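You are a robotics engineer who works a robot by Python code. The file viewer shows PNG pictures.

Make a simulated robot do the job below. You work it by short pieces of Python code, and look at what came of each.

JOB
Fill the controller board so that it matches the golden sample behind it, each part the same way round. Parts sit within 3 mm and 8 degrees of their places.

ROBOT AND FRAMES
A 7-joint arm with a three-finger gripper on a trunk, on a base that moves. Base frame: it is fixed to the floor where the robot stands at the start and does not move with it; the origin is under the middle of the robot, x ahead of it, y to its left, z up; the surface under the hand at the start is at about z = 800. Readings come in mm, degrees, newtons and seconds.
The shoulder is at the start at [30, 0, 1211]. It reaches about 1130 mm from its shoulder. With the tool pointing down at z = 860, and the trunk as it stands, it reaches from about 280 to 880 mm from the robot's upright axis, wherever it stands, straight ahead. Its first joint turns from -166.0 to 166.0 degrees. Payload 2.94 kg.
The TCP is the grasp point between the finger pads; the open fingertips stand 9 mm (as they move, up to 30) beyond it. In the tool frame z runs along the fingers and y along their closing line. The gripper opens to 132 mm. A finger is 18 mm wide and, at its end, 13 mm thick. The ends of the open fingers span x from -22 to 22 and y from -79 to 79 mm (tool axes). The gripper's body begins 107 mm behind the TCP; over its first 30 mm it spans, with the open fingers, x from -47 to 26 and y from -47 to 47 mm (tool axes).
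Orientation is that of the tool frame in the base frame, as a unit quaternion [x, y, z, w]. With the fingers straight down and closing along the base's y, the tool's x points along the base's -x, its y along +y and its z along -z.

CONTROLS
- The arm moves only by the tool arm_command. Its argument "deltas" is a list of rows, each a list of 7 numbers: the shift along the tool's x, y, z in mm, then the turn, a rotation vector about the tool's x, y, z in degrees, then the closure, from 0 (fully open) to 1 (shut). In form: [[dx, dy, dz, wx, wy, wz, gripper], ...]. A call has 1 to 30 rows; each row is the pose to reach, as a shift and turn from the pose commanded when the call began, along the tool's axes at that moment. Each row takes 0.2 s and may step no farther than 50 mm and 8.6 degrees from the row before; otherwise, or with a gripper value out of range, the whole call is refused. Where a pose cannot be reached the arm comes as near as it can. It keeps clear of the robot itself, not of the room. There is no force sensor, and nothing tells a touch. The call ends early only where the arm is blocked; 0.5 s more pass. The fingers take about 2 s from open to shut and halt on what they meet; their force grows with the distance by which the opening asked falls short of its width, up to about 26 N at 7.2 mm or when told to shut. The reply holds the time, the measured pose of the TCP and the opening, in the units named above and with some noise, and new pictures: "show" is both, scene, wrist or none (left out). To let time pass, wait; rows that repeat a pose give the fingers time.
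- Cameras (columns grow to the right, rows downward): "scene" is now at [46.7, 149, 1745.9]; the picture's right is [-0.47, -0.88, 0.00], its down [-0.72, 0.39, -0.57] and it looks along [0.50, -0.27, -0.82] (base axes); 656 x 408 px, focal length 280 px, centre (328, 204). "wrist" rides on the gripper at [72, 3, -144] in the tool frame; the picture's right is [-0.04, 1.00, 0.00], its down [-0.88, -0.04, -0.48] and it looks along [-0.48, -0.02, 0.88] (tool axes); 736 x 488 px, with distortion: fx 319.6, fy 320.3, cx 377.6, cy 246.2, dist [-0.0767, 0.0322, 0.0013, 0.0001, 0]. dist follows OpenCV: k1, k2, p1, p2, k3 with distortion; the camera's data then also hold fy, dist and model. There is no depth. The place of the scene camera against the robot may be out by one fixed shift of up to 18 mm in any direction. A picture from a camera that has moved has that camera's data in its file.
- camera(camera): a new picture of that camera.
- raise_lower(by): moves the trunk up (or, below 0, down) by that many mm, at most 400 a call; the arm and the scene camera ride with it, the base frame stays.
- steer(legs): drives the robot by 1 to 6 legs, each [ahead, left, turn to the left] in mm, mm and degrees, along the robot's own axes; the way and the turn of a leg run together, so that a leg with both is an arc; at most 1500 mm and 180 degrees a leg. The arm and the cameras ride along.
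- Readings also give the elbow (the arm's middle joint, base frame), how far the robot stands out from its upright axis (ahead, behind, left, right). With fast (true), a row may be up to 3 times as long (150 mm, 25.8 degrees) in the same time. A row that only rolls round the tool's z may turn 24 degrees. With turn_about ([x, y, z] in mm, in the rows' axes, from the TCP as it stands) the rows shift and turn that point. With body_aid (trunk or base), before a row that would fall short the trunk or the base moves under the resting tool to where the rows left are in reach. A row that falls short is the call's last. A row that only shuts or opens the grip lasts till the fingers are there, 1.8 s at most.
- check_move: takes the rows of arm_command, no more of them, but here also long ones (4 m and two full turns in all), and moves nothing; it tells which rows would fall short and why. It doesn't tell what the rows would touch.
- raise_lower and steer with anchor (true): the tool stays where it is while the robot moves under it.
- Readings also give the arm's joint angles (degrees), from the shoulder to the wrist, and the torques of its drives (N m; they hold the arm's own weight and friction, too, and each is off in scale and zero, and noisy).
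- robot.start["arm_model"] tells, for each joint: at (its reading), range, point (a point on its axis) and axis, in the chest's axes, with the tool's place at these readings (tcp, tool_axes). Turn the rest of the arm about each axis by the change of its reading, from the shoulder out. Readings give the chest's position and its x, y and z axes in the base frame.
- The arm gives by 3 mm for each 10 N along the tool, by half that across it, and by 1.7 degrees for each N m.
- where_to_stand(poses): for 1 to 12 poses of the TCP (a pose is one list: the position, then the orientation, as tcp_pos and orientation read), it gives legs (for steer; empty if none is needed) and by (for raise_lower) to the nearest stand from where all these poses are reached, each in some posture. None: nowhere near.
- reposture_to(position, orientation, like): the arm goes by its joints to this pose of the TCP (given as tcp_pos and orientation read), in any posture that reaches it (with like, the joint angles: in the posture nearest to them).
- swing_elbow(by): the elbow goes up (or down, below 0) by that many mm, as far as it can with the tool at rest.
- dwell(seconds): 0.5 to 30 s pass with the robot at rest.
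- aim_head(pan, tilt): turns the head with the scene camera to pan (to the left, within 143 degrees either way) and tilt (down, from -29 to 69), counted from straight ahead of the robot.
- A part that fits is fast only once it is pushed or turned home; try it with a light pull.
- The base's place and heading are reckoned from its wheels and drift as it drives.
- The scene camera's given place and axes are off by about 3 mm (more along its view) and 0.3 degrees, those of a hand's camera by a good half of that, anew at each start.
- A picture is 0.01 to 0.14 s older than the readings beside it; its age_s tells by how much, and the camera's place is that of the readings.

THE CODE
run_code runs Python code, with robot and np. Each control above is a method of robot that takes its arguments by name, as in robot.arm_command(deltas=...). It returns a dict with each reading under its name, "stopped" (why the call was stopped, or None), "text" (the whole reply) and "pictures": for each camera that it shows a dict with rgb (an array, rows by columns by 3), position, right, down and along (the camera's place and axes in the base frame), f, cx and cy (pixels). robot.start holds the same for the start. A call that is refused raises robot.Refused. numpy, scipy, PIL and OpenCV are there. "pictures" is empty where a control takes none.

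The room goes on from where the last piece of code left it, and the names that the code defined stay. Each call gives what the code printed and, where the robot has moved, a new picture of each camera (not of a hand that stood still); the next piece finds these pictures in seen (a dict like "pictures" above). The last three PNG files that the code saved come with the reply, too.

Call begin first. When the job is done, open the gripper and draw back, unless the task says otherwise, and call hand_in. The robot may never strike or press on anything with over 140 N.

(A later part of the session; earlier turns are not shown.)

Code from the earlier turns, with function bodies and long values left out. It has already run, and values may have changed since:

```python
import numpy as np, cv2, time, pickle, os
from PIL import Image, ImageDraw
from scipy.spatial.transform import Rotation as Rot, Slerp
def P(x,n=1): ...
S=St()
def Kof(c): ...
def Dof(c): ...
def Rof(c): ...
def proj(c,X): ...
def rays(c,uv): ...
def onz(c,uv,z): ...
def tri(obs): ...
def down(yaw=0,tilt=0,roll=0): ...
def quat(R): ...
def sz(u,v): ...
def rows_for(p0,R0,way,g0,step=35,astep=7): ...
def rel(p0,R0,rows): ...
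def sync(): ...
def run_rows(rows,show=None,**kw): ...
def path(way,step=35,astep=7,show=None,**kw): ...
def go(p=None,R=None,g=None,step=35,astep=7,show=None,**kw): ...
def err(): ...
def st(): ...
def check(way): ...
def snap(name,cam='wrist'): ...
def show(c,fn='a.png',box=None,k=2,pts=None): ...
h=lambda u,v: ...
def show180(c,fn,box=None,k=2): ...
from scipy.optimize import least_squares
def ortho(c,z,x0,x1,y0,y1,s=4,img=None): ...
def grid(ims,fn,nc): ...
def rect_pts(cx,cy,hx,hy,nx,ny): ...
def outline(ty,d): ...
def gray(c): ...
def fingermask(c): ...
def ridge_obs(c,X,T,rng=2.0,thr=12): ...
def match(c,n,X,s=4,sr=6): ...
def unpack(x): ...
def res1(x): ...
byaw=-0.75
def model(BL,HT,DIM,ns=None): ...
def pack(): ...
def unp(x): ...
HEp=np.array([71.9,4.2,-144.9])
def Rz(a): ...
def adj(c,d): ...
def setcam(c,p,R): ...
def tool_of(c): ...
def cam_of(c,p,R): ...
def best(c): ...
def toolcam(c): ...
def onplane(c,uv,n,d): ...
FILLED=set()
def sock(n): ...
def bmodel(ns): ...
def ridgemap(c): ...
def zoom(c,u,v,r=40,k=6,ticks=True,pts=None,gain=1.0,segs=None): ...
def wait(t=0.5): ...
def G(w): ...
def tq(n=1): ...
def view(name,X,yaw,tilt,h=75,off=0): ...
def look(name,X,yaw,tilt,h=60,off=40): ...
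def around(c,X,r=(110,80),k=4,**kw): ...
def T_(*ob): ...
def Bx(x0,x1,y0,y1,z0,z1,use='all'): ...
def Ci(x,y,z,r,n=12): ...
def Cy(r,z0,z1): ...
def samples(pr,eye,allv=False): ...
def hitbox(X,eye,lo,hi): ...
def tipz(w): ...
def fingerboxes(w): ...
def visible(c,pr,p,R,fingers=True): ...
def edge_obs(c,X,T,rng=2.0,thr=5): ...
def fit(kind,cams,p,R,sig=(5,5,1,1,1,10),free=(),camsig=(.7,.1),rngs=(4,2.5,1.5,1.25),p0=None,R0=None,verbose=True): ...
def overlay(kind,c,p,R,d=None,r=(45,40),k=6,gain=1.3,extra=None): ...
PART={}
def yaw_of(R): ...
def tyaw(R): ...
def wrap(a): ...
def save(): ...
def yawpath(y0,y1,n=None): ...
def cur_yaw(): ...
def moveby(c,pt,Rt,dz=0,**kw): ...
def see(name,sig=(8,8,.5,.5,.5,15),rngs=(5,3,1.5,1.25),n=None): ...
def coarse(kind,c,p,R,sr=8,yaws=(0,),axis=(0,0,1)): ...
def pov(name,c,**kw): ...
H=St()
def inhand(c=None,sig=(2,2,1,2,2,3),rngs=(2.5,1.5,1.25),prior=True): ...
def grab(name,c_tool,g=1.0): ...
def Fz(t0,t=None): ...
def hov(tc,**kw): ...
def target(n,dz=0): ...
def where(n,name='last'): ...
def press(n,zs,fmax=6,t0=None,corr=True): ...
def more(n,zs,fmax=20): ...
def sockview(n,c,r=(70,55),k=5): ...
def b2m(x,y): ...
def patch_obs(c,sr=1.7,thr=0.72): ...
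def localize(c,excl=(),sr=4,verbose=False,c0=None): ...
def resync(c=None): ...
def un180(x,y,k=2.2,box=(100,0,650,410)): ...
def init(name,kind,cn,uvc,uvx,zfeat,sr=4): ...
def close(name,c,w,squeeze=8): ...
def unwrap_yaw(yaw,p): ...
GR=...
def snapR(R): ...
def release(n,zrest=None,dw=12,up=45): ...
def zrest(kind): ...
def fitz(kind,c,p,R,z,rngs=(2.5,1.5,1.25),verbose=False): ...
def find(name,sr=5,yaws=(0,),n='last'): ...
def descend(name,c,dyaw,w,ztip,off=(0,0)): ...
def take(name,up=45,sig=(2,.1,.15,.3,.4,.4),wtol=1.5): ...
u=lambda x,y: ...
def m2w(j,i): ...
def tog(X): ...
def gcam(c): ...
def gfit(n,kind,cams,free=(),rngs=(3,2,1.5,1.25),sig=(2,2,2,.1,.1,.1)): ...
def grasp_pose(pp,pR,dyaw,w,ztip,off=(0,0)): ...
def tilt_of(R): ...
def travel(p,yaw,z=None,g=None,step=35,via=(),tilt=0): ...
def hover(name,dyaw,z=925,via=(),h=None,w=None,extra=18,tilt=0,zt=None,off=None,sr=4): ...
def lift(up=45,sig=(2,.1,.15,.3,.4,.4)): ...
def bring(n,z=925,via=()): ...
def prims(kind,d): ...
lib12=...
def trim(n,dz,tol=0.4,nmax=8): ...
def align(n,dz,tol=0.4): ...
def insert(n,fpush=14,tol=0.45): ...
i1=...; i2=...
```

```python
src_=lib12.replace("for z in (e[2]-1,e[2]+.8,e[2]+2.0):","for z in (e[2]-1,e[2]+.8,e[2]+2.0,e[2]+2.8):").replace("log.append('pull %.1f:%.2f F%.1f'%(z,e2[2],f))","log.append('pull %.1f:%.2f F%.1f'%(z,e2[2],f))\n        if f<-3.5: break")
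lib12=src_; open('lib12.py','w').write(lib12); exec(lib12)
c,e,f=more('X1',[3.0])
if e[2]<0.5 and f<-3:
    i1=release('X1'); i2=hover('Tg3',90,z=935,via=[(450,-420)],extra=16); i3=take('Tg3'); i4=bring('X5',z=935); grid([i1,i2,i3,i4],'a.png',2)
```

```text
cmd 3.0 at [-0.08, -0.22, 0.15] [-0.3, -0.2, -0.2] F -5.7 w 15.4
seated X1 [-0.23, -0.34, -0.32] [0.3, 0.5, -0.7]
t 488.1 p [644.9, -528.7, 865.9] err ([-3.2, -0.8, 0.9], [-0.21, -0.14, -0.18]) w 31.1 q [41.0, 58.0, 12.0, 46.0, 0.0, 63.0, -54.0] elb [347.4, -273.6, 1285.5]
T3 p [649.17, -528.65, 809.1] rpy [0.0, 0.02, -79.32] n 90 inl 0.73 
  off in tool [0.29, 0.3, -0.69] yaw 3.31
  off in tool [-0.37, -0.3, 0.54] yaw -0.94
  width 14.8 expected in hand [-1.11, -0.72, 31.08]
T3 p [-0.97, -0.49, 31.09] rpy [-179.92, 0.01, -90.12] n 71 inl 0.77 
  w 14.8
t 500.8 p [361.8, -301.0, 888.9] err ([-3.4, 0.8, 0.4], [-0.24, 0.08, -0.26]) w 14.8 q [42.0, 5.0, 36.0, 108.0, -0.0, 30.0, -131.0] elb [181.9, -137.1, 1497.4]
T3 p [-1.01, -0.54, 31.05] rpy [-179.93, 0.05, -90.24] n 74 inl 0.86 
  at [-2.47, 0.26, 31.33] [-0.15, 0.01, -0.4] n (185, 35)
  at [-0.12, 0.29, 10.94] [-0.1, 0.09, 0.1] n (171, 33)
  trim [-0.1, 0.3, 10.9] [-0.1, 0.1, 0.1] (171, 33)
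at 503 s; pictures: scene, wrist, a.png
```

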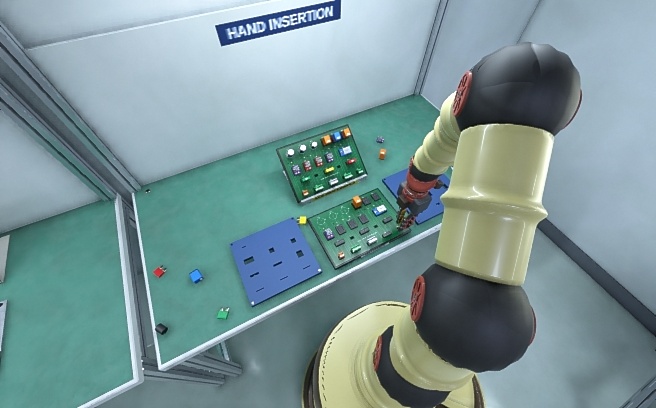

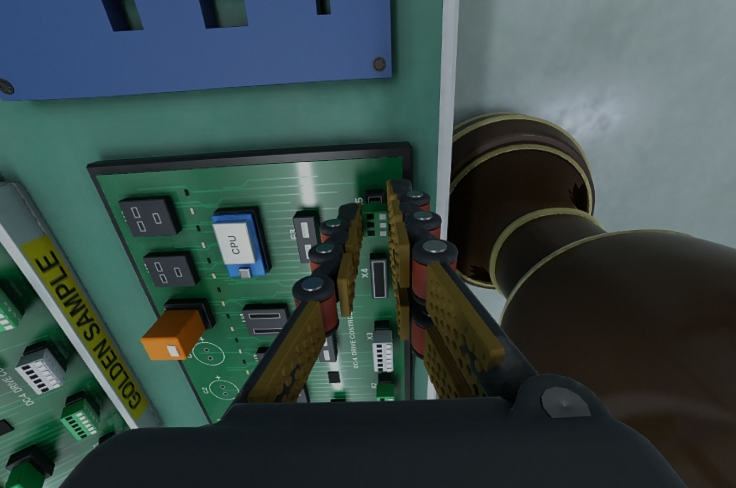

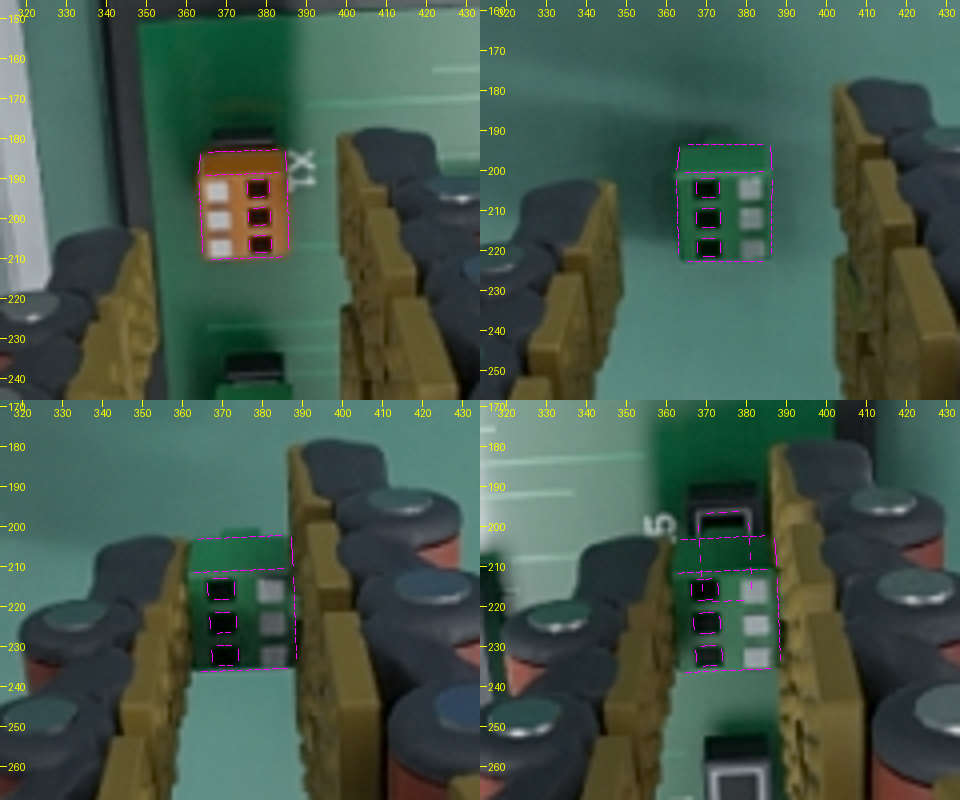

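```python
if insert('X5'):
    i1=release('X5'); i2=hover('Tgr',90,z=935,extra=16); i3=take('Tgr'); i4=bring('X4',z=935); grid([i1,i2,i3,i4],'a.png',2)
```

```text
trim [-0.1, 0.3, 10.9] [-0.1, -0.1, 9.3] [-0.1, 0.1, 0.1] (171, 33)
7.8:[0.4, 0.5, 7.6] F-0.1 | 6.3:[-0.4, 0.1, 6.2] F-0.5 | 4.8:[-0.2, -0.0, 4.6] F-1.0 | 3.3:[0.2, 0.1, 2.9] F-1.0 | 1.8:[0.2, -0.0, 1.8] F-1.5 | 0.3:[0.2, 0.0, 0.1] F-2.7 | -1.2:[-0.0, 0.4, 0.0] F1.6 | -2.7:[-0.0, 0.3, 0.1] F4.0 | -4.2:[-0.0, 0.3, 0.1] F9.0 | -5.7:[-0.1, 0.3, 0.1] F11.0 | -7.2:[-0.1, 0.3, 0.1] F15.1 | pull -0.9:-0.00 F-2.0 | pull 0.9:-0.02 F-3.3 | pull 2.1:0.02 F-9.1
FAST
seated X5 [-0.09, -0.05, -0.82] [-1.7, -0.2, -0.7]
t 528.2 p [377.2, -667.2, 864.6] err ([0.7, 0.3, -1.1], [0.32, -0.11, 0.44]) w 31.1 q [63.0, 47.0, 19.0, 59.0, 0.0, 55.0, -25.0] elb [206.5, -340.8, 1337.3]
T6 p [379.93, -671.42, 809.1] rpy [-0.02, -0.02, -129.23] n 97 inl 0.79 
  off in tool [1.67, -0.36, -0.33] yaw -0.15
  off in tool [-0.86, 0.35, -0.27] yaw -0.1
  off in tool [0.2, -0.31, 0.47] yaw -0.23
  width 15.3 expected in hand [-0.69, -0.64, 31.01]
T6 p [-0.6, -0.51, 30.96] rpy [-179.88, -0.01, -89.99] n 84 inl 0.85 
  w 14.7
t 543.3 p [365.5, -248.6, 887.9] err ([-0.4, -0.8, -0.5], [0.16, -0.0, 0.26]) w 15.2 q [37.0, 1.0, 39.0, 112.0, 0.0, 28.0, -126.0] elb [175.1, -107.7, 1500.4]
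T6 p [-0.69, -0.46, 30.93] rpy [-179.55, -0.2, -89.62] n 101 inl 0.78 
  at [0.01, 0.24, 30.42] [0.62, 0.16, -0.36] n (228, 43)
  at [0.2, -0.31, 10.88] [-0.04, 0.03, 0.11] n (231, 44)
  trim [0.2, -0.3, 10.9] [-0.0, 0.0, 0.1] (235, 44)
at 545 s; pictures: scene, wrist, a.png
```

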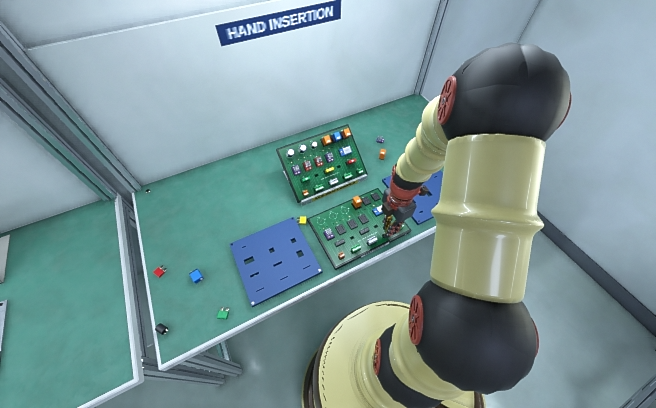

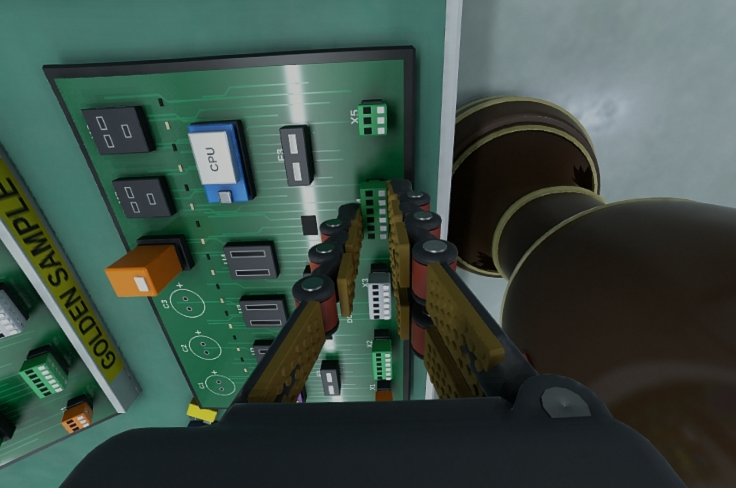

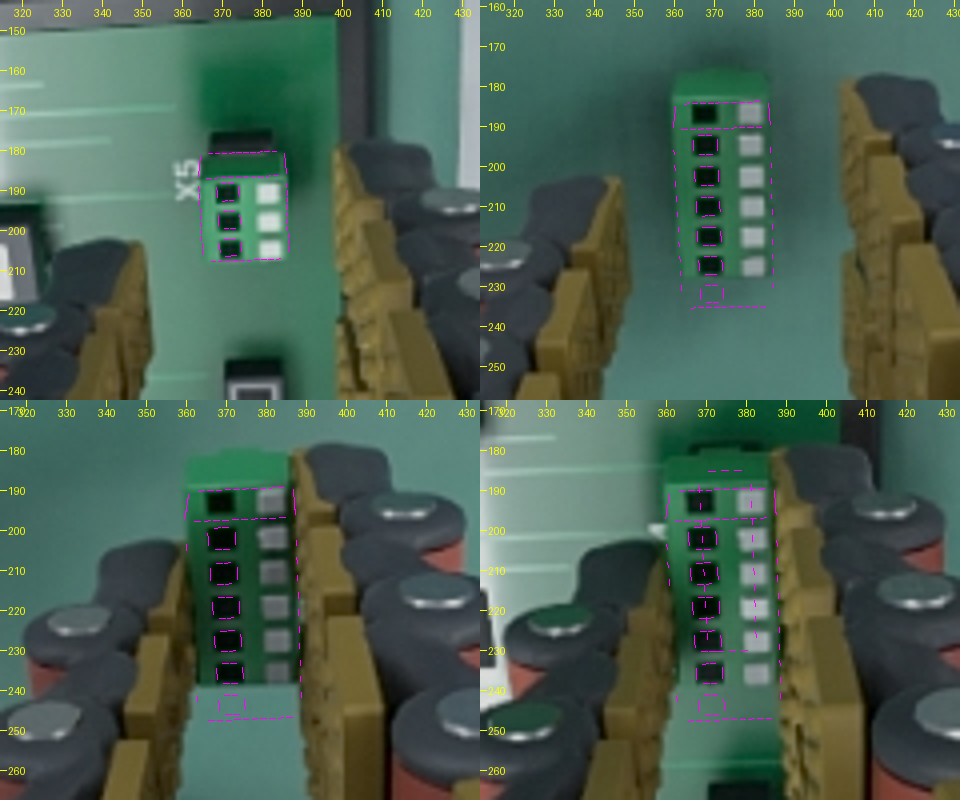

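```python
H.p[0]+=5.05; H.p0[0]+=5.05; tc=inhand(sig=H.sig); c=align('X4',10.5); sockview('X4',c).save('a.png')
```

```text
T6 p [4.58, -0.53, 30.99] rpy [-179.9, 0.19, -90.18] n 110 inl 0.88 
  at [0.34, -5.58, 10.87] [-0.38, -0.35, 0.67] n (236, 44)
  at [0.05, -0.07, 10.17] [-0.31, -0.27, 0.18] n (249, 40)
  trim [0.1, -0.1, 10.2] [-0.3, -0.3, 0.2] (248, 40)
at 547 s; pictures: scene, wrist, a.png
```

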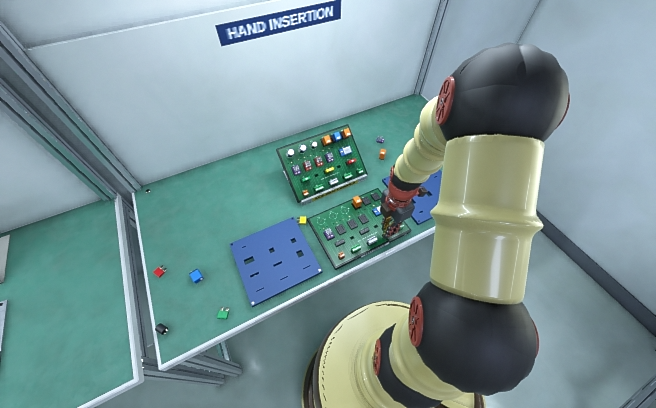

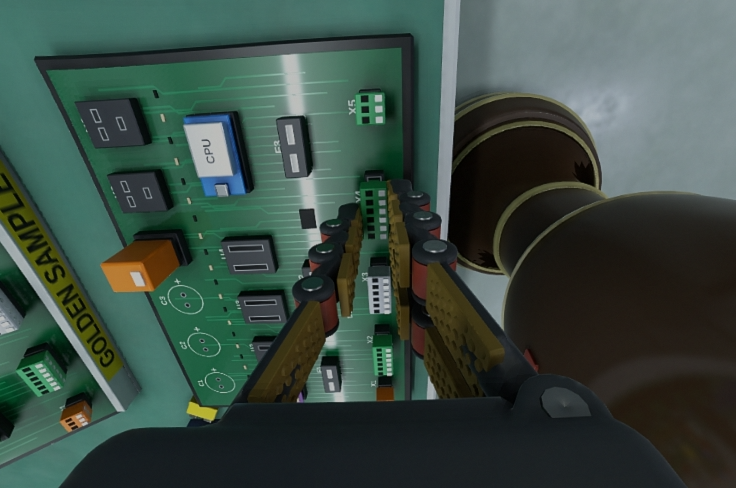

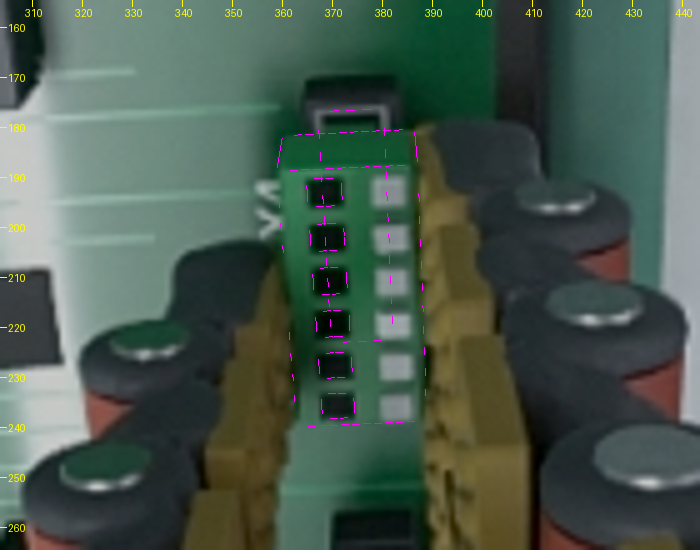

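```python
if insert('X4'):
    i1=release('X4'); i2=hover('Kor',0,z=935,via=[(520,-450)],w=20.7,zt=14,h=34); i3=take('Kor'); i4=bring('K3',z=940,via=[(560,-440)]); grid([i1,i2,i3,i4],'a.png',2)
```

```text
trim [0.0, -0.1, 10.2] [-0.3, -0.3, 0.2] (249, 40)
8.7:[0.6, 0.2, 8.9] F0.4 | 7.2:[-0.3, 0.4, 7.2] F-0.2 | 5.7:[-0.3, 0.1, 5.6] F-0.2 | 4.2:[0.1, 0.3, 4.3] F0.6 | 2.7:[-0.4, 0.2, 2.8] F-1.3 | 1.2:[0.1, 0.2, 1.1] F-0.7 | -0.3:[-0.3, 0.1, 0.2] F1.0 | -1.8:[-0.1, -0.0, 0.6] F4.6 | -3.3:[-0.1, -0.0, 0.5] F7.3 | -4.8:[-0.1, -0.0, 0.5] F12.0 | -6.3:[-0.1, 0.0, 0.5] F13.7 | -7.8:[-0.1, -0.0, 0.5] F15.9 | pull -0.5:0.59 F-0.9 | pull 1.3:0.59 F-2.8 | pull 2.5:0.56 F-8.0
FAST
seated X4 [-0.33, 0.3, 0.13] [0.5, 0.3, -0.2]
t 572.1 p [684.3, -445.2, 884.0] err ([0.2, 1.2, -2.4], [0.08, 0.21, -0.01]) w 38.1 q [34.0, 53.0, 15.0, 50.0, 0.0, 62.0, 9.0] elb [364.4, -225.8, 1313.2]
K p [682.79, -446.4, 809.11] rpy [0.02, -0.06, -43.55] n 85 inl 0.98 
  off in tool [0.28, 0.17, 0.05] yaw 0.12
  width 21.0 expected in hand [-0.44, -0.29, 42.48]
K p [-0.62, -0.49, 42.58] rpy [179.87, 0.54, 179.87] n 84 inl 0.74 
  w 21.0
t 583.9 p [518.2, -303.2, 898.1] err ([2.4, -0.7, -0.1], [-0.11, 0.34, 0.08]) w 21.0 q [32.0, 18.0, 32.0, 89.0, -0.0, 40.0, -31.0] elb [258.0, -142.0, 1458.3]
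K p [-0.58, -0.44, 42.55] rpy [179.79, 0.55, -179.79] n 83 inl 0.77 
  at [1.39, -0.31, 29.49] [-0.32, -0.31, -0.57] n (258, 45)
  at [-0.56, 1.5, 10.36] [0.19, -0.47, -0.09] n (245, 40)
  trim [-0.6, 1.5, 10.4] [-0.0, -0.2, 10.4] [0.2, -0.5, -0.1] (237, 39)
at 587 s; pictures: scene, wrist, a.png
```

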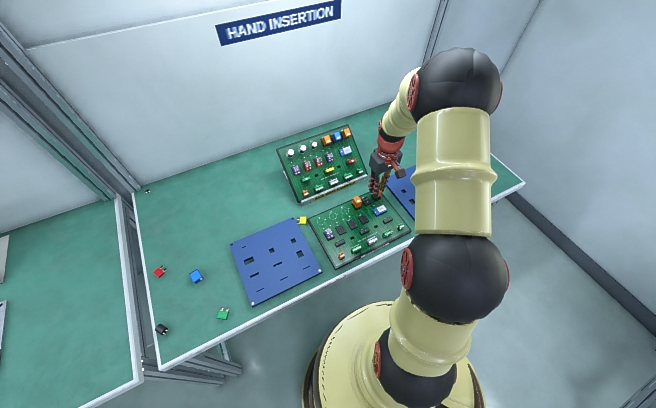

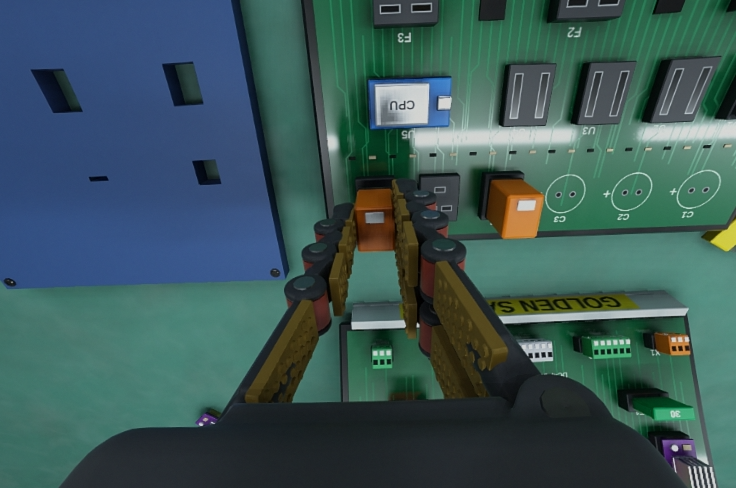

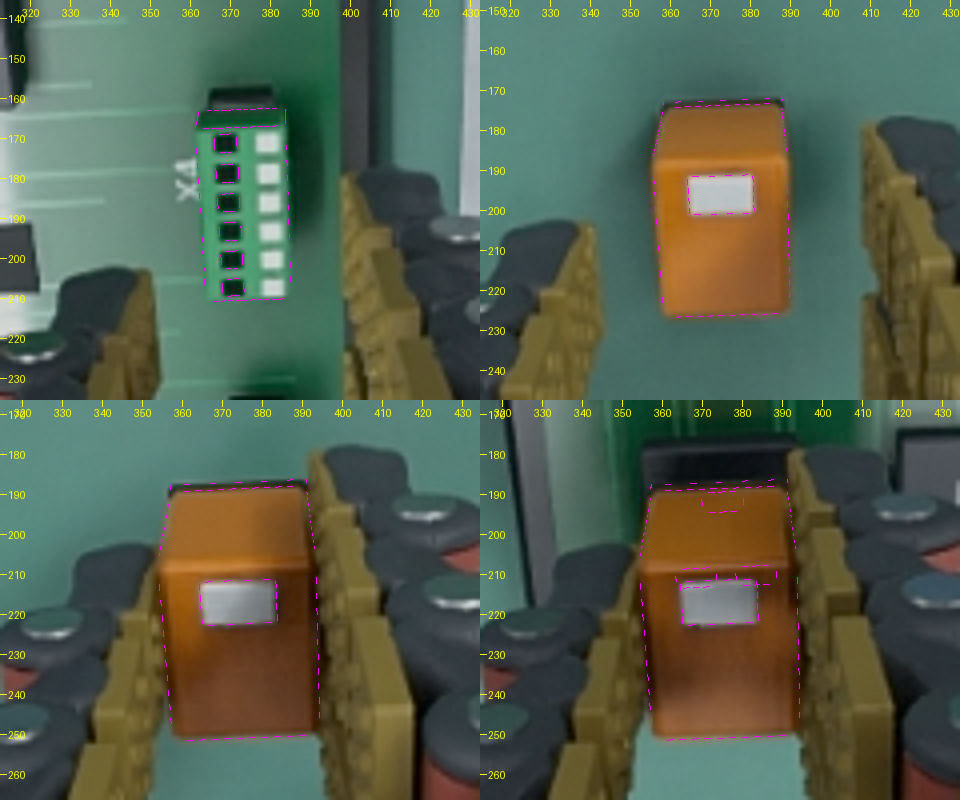

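```python
if insert('K3'):
    i1=release('K3',dw=10,up=55); i1.save('a.png')
    H.tilt=0
    for nm in ('Urr','Upr'):
        kind,p,R=PART[nm]; gp,gR=grasp_pose(p,R,0,16,3.5,(4,0))
        print(nm,P(gp),check([((520,-450,935),down(0)),(np.r_[gp[:2],935],gR),(gp,gR)]))
    print(S.r['text'])
```

```text
trim [-0.0, -0.2, 10.4] [0.2, -0.5, -0.1] (237, 39)
8.9:[0.0, -0.7, 9.5] F0.3 | 7.4:[0.5, -0.2, 7.7] F0.5 | 5.9:[0.0, -0.0, 6.2] F-0.1 | 4.4:[-0.0, -0.3, 4.9] F-0.5 | 2.9:[-0.0, -0.2, 2.9] F-1.6 | 1.4:[-0.0, -0.2, 2.2] F-0.4 | -0.1:[-0.3, 0.0, 1.8] F3.3 | -1.6:[-0.3, 0.0, 1.8] F5.2 | -3.1:[-0.4, 0.0, 1.7] F9.2 | -4.6:[-0.4, 0.0, 1.7] F11.5 | -6.1:[-0.4, 0.0, 1.7] F14.7 | pull 0.7:1.74 F1.2 | pull 2.5:1.77 F-1.7 | pull 3.7:1.76 F-4.5
FAST
seated K3 [-1.25, 0.05, 5.94] [0.2, -0.6, 0.2]
Urr [437.7, -737.1, 841.4] every row is in reach
Upr [773.6, -496.3, 840.0] would fall short: row 2, 3 (row 2: the arm is stretched; short by 35.0 mm and 6.0 degrees; no clear posture reaches the last pose from here; it does with the base 71.0 mm ahead and -71.0 to the left; it does with the tool turned by [-21.0, -21.0, 0.0] degrees about the base axes; with body_aid the robot looks for a place from which the rows are in reach)
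t: 605.5
tcp_pos: [515.9, -302.7, 924.9]
orientation: [0.003, 1.0, 0.005, -0.003]
gripper_width: 31.2
joint angles: [32.2, 16.7, 30.8, 89.2, 0.5, 43.7, -32.1]
joint torques: [0.35, -27.98, -21.68, -10.88, 0.0, 0.05, 0.07]
elbow: [249.7, -136.4, 1470.0]
trunk travel left (down, up): [-194.0, 346.0]
robot x, y, heading: [-2.9, -1.8, -0.0]
stands out: [584.0, 270.0, 270.0, 369.0]
chest position: [5.5, -3.3, 1132.4]
chest axes: [[1.0, 0.0, -0.0042], [0.0, 1.0, 0.0014], [0.0042, -0.0014, 1.0]]
head pan, tilt: [-28.2, 55.2]
at 605 s; pictures: scene, wrist, a.png
```

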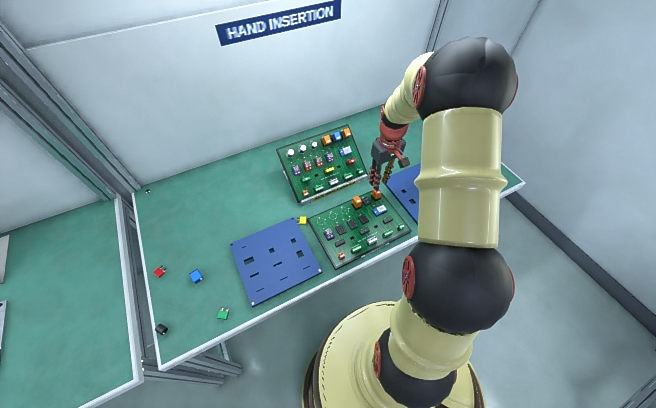

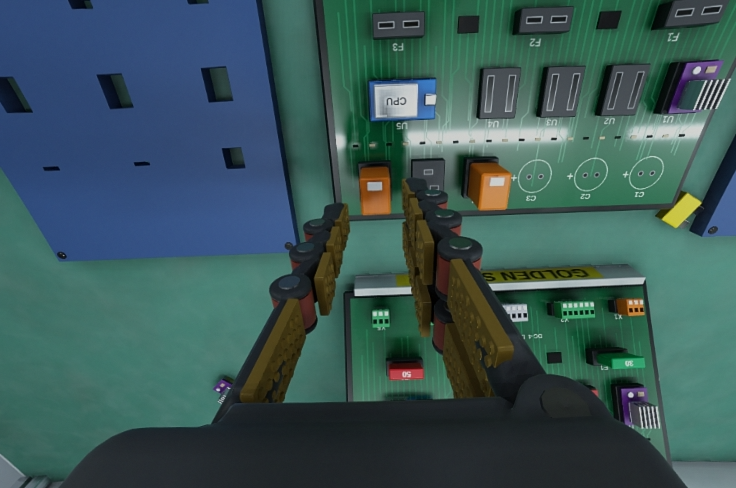

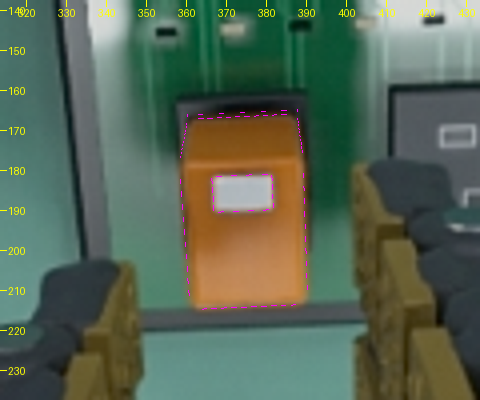

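```python
go(g=0); go(S.cp+[0,0,15])
V=[]
for nm,p,y,t in [('v1',(480,-260,925),0,-15),('v2',(500,-250,925),-60,-15),('v3',(490,-270,925),60,-15)]:
    travel(p,y,tilt=t); wait(1); V.append(localize(snap(nm),verbose=True)); st()
V+=[localize('after_K3')]
def seatfit(n,kind,cams,k=4,r=(40,40)):
    cams=[c for c in cams if (lambda uv: 30<uv[0]<700 and 25<uv[1]<380)(proj(c,sock(n)+[0,0,10])[0])]
    p,R,d,cs=fit(kind,cams,sock(n)+[0,0,.7],Rz(byaw),sig=(2,2,3,1,1,2),camsig=(.15,.03),rngs=(3,2,1.5,1.25),verbose=False)
    print(n,len(cams),P(Rz(byaw).T@(p-sock(n)),2),P(Rot.from_matrix(Rz(byaw).T@R).as_euler('xyz',degrees=True),1)); return [overlay(kind,c,p,R,r=r,k=k) for c in cs]
ims=seatfit('K1','K',V)+seatfit('K3','K',V); seatfit('U5','V',V); seatfit('X4','T6',V); seatfit('X5','T3',V)
grid(ims,'a.png',4)
```

```text
loc n (292, 47) of 292 50 med 0.07 shift [-0.02, 0.26, -0.62] [0.0, -0.17, 0.15]
t 610.4 p [480.7, -260.3, 925.2] err ([0.7, -0.3, 0.2], [-0.14, 0.18, 0.21]) w 131.8 q [34.0, 2.0, 39.0, 104.0, 21.0, 24.0, -53.0] elb [181.0, -105.3, 1500.0]
loc n (126, 31) of 126 32 med 0.05 shift [0.35, 0.69, -0.28] [-0.01, -0.17, 0.2]
t 613.6 p [501.2, -250.3, 923.7] err ([1.2, -0.3, -1.3], [0.01, 0.3, 0.48]) w 131.8 q [24.0, 4.0, 38.0, 102.0, -21.0, 25.0, 54.0] elb [208.5, -76.8, 1493.9]
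loc n (235, 49) of 236 57 med 0.08 shift [0.5, 0.13, -0.25] [-0.03, -0.12, 0.12]
t 618.7 p [490.7, -271.8, 923.8] err ([0.7, -1.8, -1.2], [0.0, 0.13, 0.18]) w 131.8 q [38.0, 10.0, 39.0, 90.0, 21.0, 45.0, -114.0] elb [213.9, -144.0, 1473.9]
K1 4 [0.31, -0.19, 0.13] [-0.3, 0.1, -0.5]
K3 4 [0.03, 0.0, 0.53] [-0.0, 0.1, 0.1]
U5 4 [-0.07, 0.04, 0.88] [0.3, -1.5, -0.2]
X4 2 [0.23, 0.02, 0.75] [0.1, -0.9, 0.5]
X5 1 [0.18, 0.53, 1.03] [0.3, -0.1, -1.4]
at 619 s; pictures: scene, wrist, a.png
```

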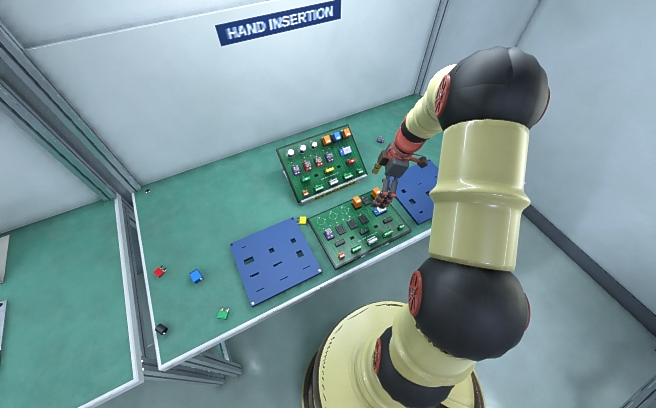

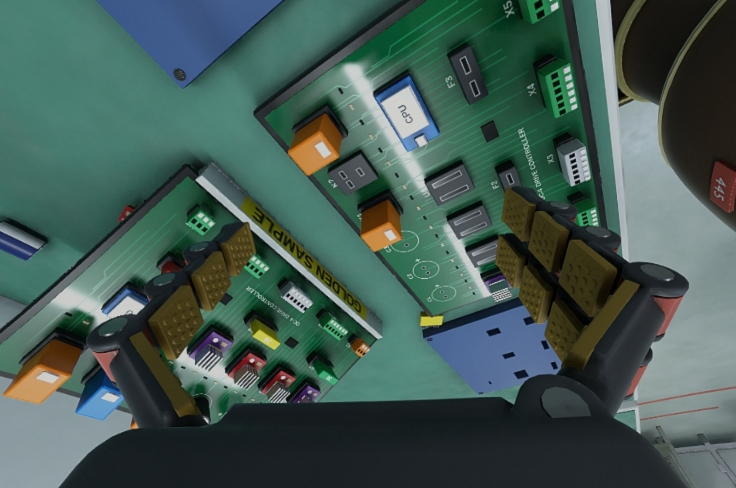

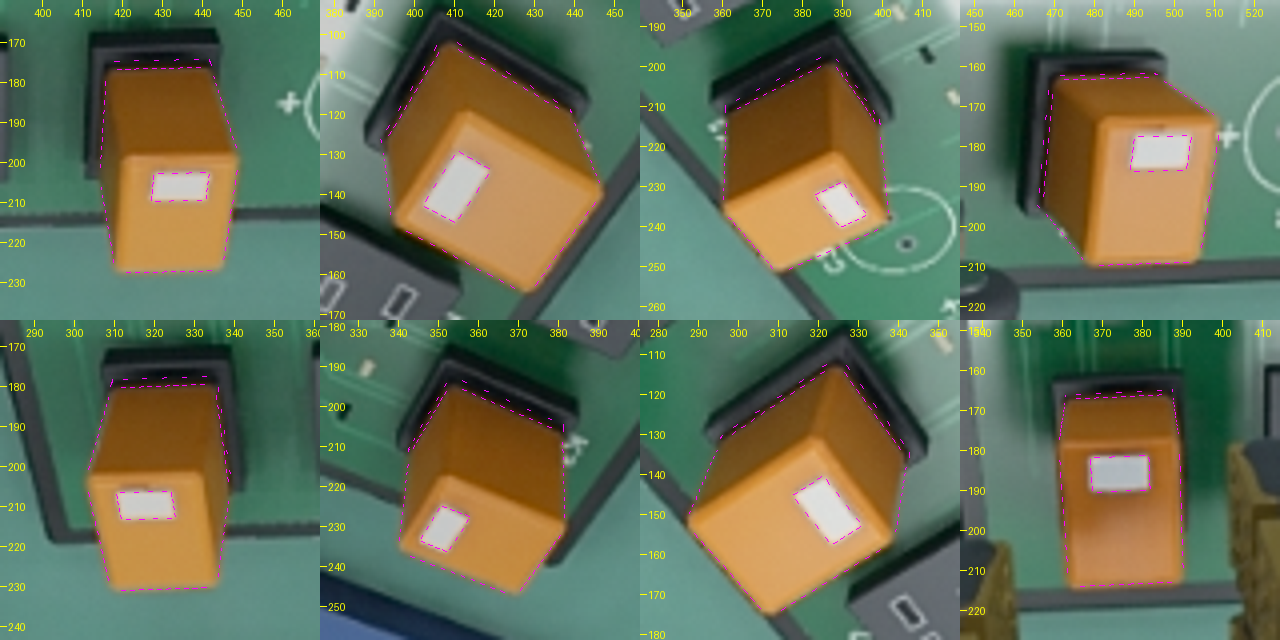

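```python
GR['U']=(16,3.8,(4,0))
i2=hover('Urr',0,z=930,via=[(480,-500)],extra=18); i2.save('a.png')
```

```text
t 628.3 p [442.6, -737.4, 870.0] err ([4.9, -0.3, 0.3], [-0.07, 0.34, 0.25]) w 34.0 q [61.0, 67.0, 8.0, 33.0, -0.0, 71.0, 95.0] elb [241.9, -379.7, 1234.1]
U p [439.3, -735.08, 808.6] rpy [0.01, -0.0, -155.33] n 73 inl 0.95
at 628 s; pictures: scene, wrist, a.png
```

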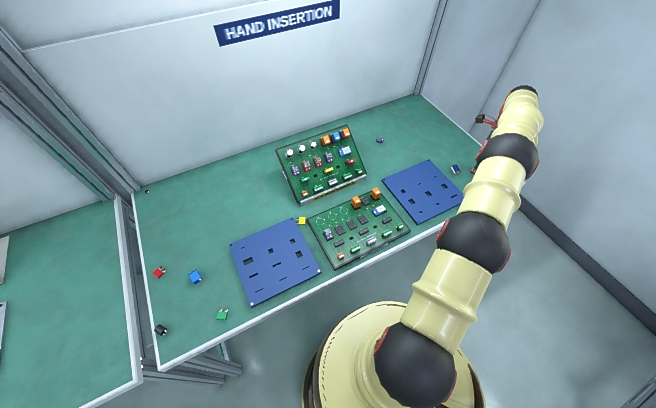

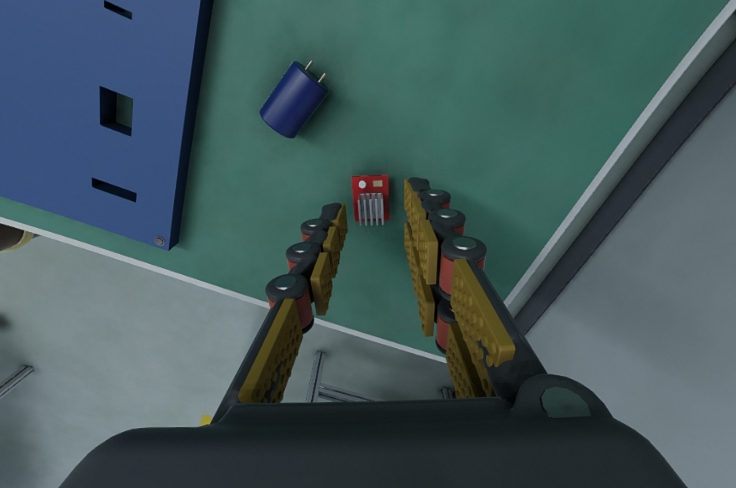

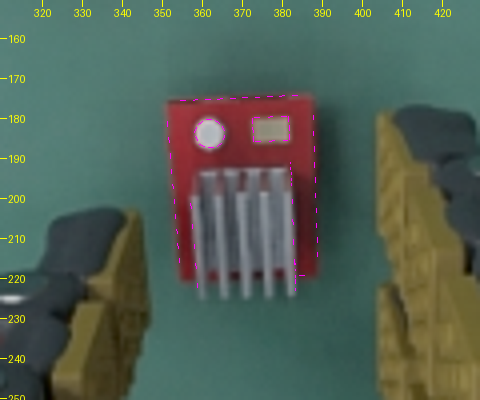

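```python
i1=take('Urr'); i2=bring('U2',z=935,via=[(440,-500),(440,-250)]); grid([i1,i2],'a.png',2)
```

```text
off in tool [0.45, 0.43, -0.35] yaw -0.13
  width 16.0 expected in hand [3.78, 0.06, 31.54]
U p [4.29, -0.54, 31.56] rpy [-179.74, 0.07, -179.89] n 39 inl 0.9 
  w 16.0
t 643.9 p [463.0, -120.3, 886.7] err ([1.3, -1.5, -0.4], [0.0, 0.11, 0.3]) w 16.0 q [16.0, 3.0, 40.0, 106.0, 0.0, 31.0, -16.0] elb [217.1, -54.3, 1490.5]
U p [4.52, -0.47, 31.55] rpy [-179.85, 0.06, -179.88] n 39 inl 0.82 
  at [0.5, -1.64, 30.18] [0.22, 0.05, 0.03] n (203, 46)
  at [-0.18, 0.21, 9.88] [0.2, 0.05, 0.03] n (197, 44)
  trim [-0.2, 0.2, 9.9] [0.2, 0.1, 0.0] (197, 44)
at 646 s; pictures: scene, wrist, a.png
```

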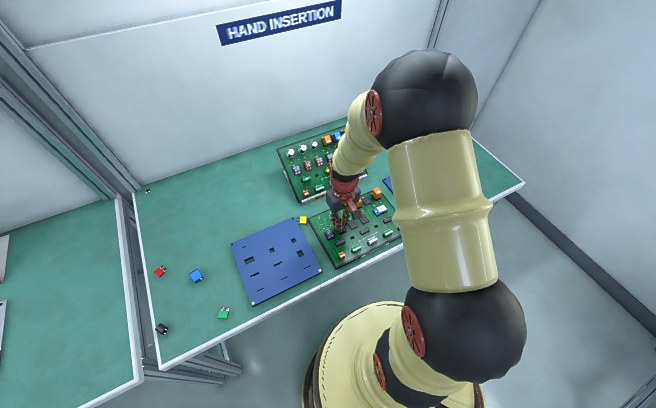

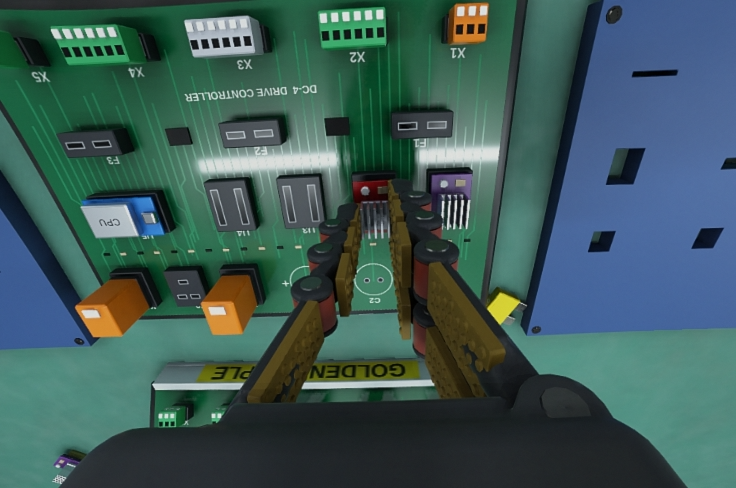

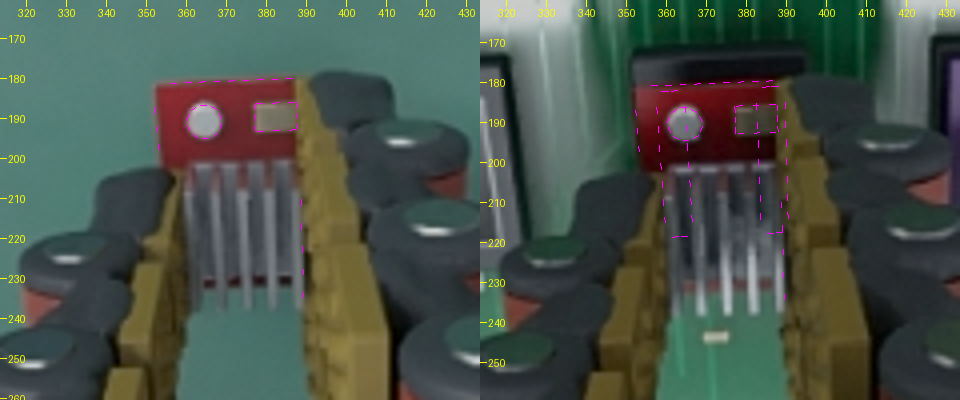

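```python
if insert('U2'):
    i1=release('U2',dw=8,up=55)
    PV={}
    for nm,p,y,t in [('p1',(430,60,925),0,0),('p2',(520,70,925),0,15),('p3',(470,60,925),-90,0),('p4',(470,60,925),90,0)]:
        travel(p,y,tilt=t,g=0); wait(1); PV[nm]=localize(snap(nm),verbose=True)
    c=PV['p1']
    grid([i1],'a.png',1)
    grid([Image.fromarray(ortho(PV[k],813,335,595,-20,260,2.6)) for k in ('p1','p2')],'b.png',2)
```

```text
trim [-0.2, 0.2, 9.9] [0.2, 0.1, 0.0] (197, 44)
8.4:[-0.6, 0.7, 8.2] F-1.2 | 6.9:[-0.8, 0.5, 6.9] F1.5 | 5.4:[-0.4, 0.4, 5.3] F-0.0 | 3.9:[-0.4, 0.0, 3.9] F0.4 | 2.4:[-0.2, 0.1, 1.7] F-0.5 | 0.9:[-0.2, 0.0, 1.7] F1.5 | -0.6:[-0.2, 0.0, 1.7] F6.2 | -2.1:[-0.2, 0.0, 1.7] F8.6 | -3.6:[-0.2, 0.0, 1.6] F13.1 | -5.1:[-0.2, 0.0, 1.6] F14.7 | pull 0.6:1.64 F2.6 | pull 2.4:1.63 F-1.2 | pull 3.6:1.64 F-3.3 | pull 4.4:1.64 F-5.3
FAST
seated U2 [0.41, -0.1, -0.07] [-0.5, -0.2, 0.0]
loc n (145, 38) of 148 44 med 0.08 shift [1.59, -1.55, 1.41] [0.03, -0.12, 0.23]
loc n (201, 46) of 201 53 med 0.07 shift [1.5, -2.15, 0.39] [0.15, -0.07, 0.22]
loc n (168, 45) of 170 49 med 0.09 shift [2.56, -0.98, 0.71] [0.07, -0.18, 0.13]
loc n (0, 1) of 0 1 med 0.03 shift [1.89, -2.71, 0.05] [0.02, -0.01, -0.01]
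at 684 s; pictures: scene, wrist, a.png, b.png
```

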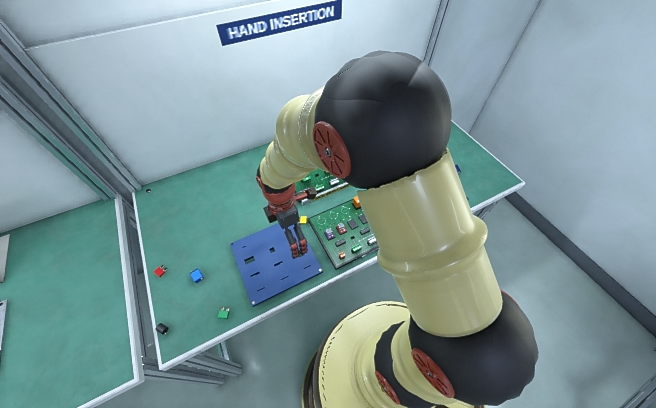

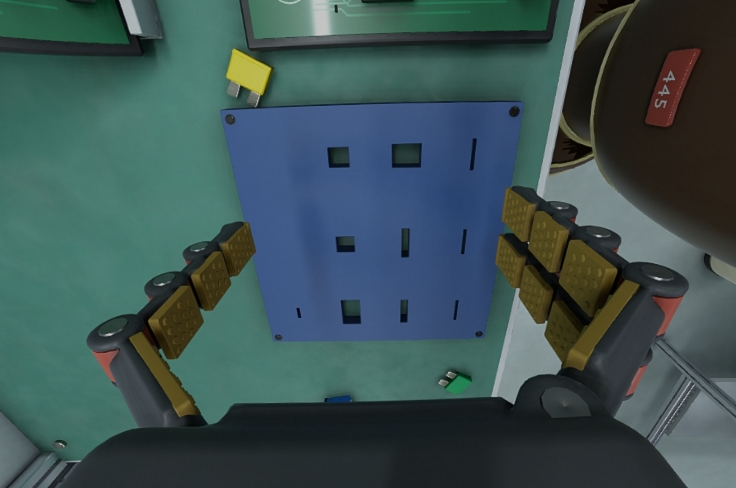

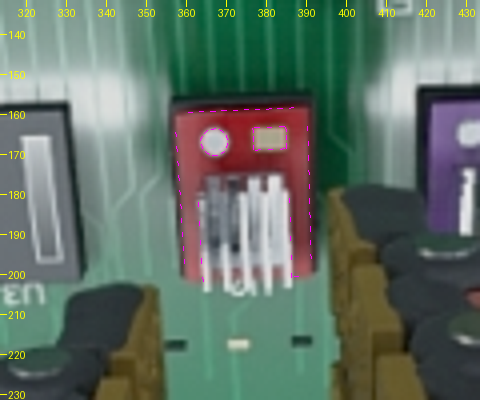

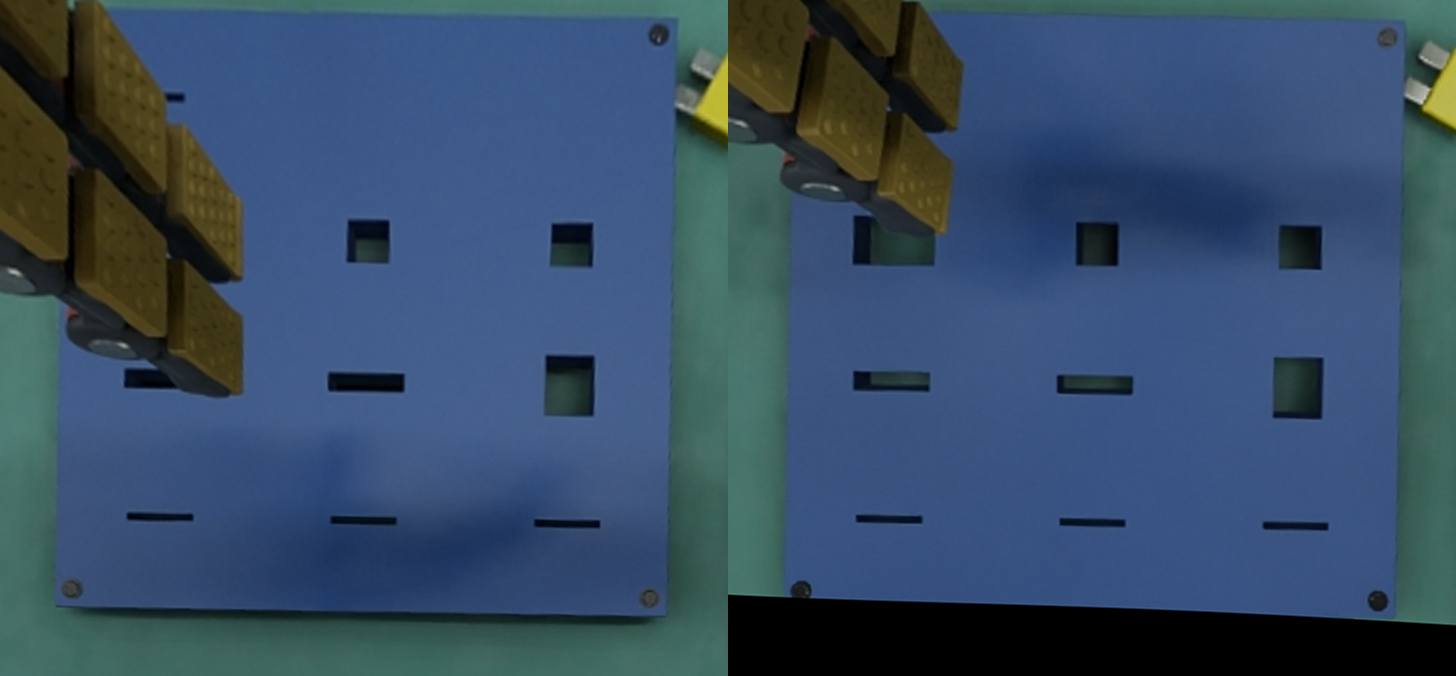

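```python
print(sorted(FILLED))
def oc(u,v): return np.array([595-v/2.6,260-u/2.6])
POCK={'f1':(oc(160,517),1.5,12.5),'f2':(oc(363.5,520.5),1.5,12.5),'f3':(oc(567,524),1.5,12.5),
      't1':(oc(163,379),3.5,14.5),'t2':(oc(366.5,382),3.5,14.5),'u1':(oc(569.5,385.5),11.5,9.5),
      'v':(oc(165,239),9.5,15.5),'k1':(oc(368.5,241),8.1,8.1),'k2':(oc(572,244.5),8.1,8.1)}
PL=dict(z=815.,yaw=-0.9,pock={k:np.r_[v[0],v[1],v[2]] for k,v in POCK.items()},out=np.r_[oc(366,313),115,117.5])
def plate_model(PL,keys=None):
    X=[];T=[];Q=Rz(PL['yaw'])
    for k,a in list(PL['pock'].items())+[('out',PL['out'])]:
        if keys is not None and k not in keys: continue
        nx,ny=(14,14) if k=='out' else ((1,6) if k[0]=='f' else (2,6) if k[0]=='t' else (4,4))
        p,t=rect_pts(0,0,a[2],a[3],nx,ny); X.append(np.c_[p,np.zeros(len(p))]@Q.T+[a[0],a[1],PL['z']]); T.append(np.c_[t,np.zeros(len(t))]@Q.T)
    return np.vstack(X),np.vstack(T)
def plate_obs(c,X,T,rng):
    uv,nv,ok,w=edge_obs(c,X,T,rng,thr=8); ui=np.clip(np.round(uv).astype(int),0,[735,487]); ok&=~fingermask(c)[ui[:,1],ui[:,0]]
    tp,tR=tool_of(c); Xt=(X-tp)@tR
    for lo,hi in fingerboxes(c['w']): ok&=~hitbox(Xt,HEp,lo-3,hi+[3,6,2])
    return uv,nv,ok
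cams=[PV[k] for k in ('p1','p2','p3','p4')]; keys=list(PL['pock'])
def pl_un(x):
    d=dict(z=x[0],yaw=x[1],out=x[2:6],pock={k:x[6+4*i:10+4*i] for i,k in enumerate(keys)}); return d,x[6+4*len(keys):].reshape(-1,6)
x=np.r_[PL['z'],PL['yaw'],PL['out'],np.concatenate([PL['pock'][k] for k in keys]),np.zeros(24)]; x0=x.copy()
cs_=np.array([[.2,.2,.2,.04,.04,.04]]*3+[[2,2,2,.15,.15,.15]])
for rng in (3,2,1.25,1.25):
    d,dv_=pl_un(x); X,T=plate_model(d); E=[plate_obs(adj(c,dv_[i]),X,T,rng) for i,c in enumerate(cams)]
    def f(x):
        d,dv_=pl_un(x); X,_=plate_model(d)
        return np.r_[np.concatenate([((proj(adj(c,dv_[i]),X[ok])-uv[ok])*nv[ok]).sum(1)/(.2*rng) for i,(c,(uv,nv,ok)) in enumerate(zip(cams,E))]),(dv_/cs_).ravel(),(x-x0)[:-24]/3]
    o=least_squares(f,x,loss='cauchy',max_nfev=30); x=o.x
PL,dv_=pl_un(x); print(PL['z'],PL['yaw'],P(PL['out'],2),{k:P(v,2) for k,v in PL['pock'].items()},np.median(abs(o.fun))*.25); print(np.round(dv_,2))
X,T=plate_model(PL); zoom(adj(cams[3],dv_[3]),385,220,(170,130),3,ticks=False,segs=[np.array([a-b,a+b]) for a,b in zip(X,T)]).save('a.png')
```

```text
['K1', 'K3', 'U1', 'U2', 'U5', 'X1', 'X2', 'X3', 'X4', 'X5']
814.6187244794804 -0.9705551404821663 [474.06, 118.75, 114.21, 116.62] {'f1': [395.87, 197.27, 1.36, 12.65], 'f2': [394.59, 119.49, 1.43, 12.55], 'f3': [393.3, 41.83, 1.41, 12.47], 't1': [448.66, 196.28, 3.66, 14.58], 't2': [447.29, 118.53, 3.53, 14.58], 'u1': [446.0, 40.99, 11.57, 9.42], 'v': [502.26, 195.17, 9.41, 15.54], 'k1': [501.07, 117.73, 8.27, 8.03], 'k2': [499.76, 40.11, 8.27, 8.04]} 0.09366405133522579
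[[-0.   -0.04  0.3   0.01 -0.03 -0.02]
 [-0.03  0.02 -0.03 -0.01  0.01 -0.  ]
 [-0.01 -0.02 -0.31  0.02  0.01  0.01]
 [-0.77 -0.16  0.22 -0.08 -0.    0.31]]
at 684 s; pictures: a.png
```

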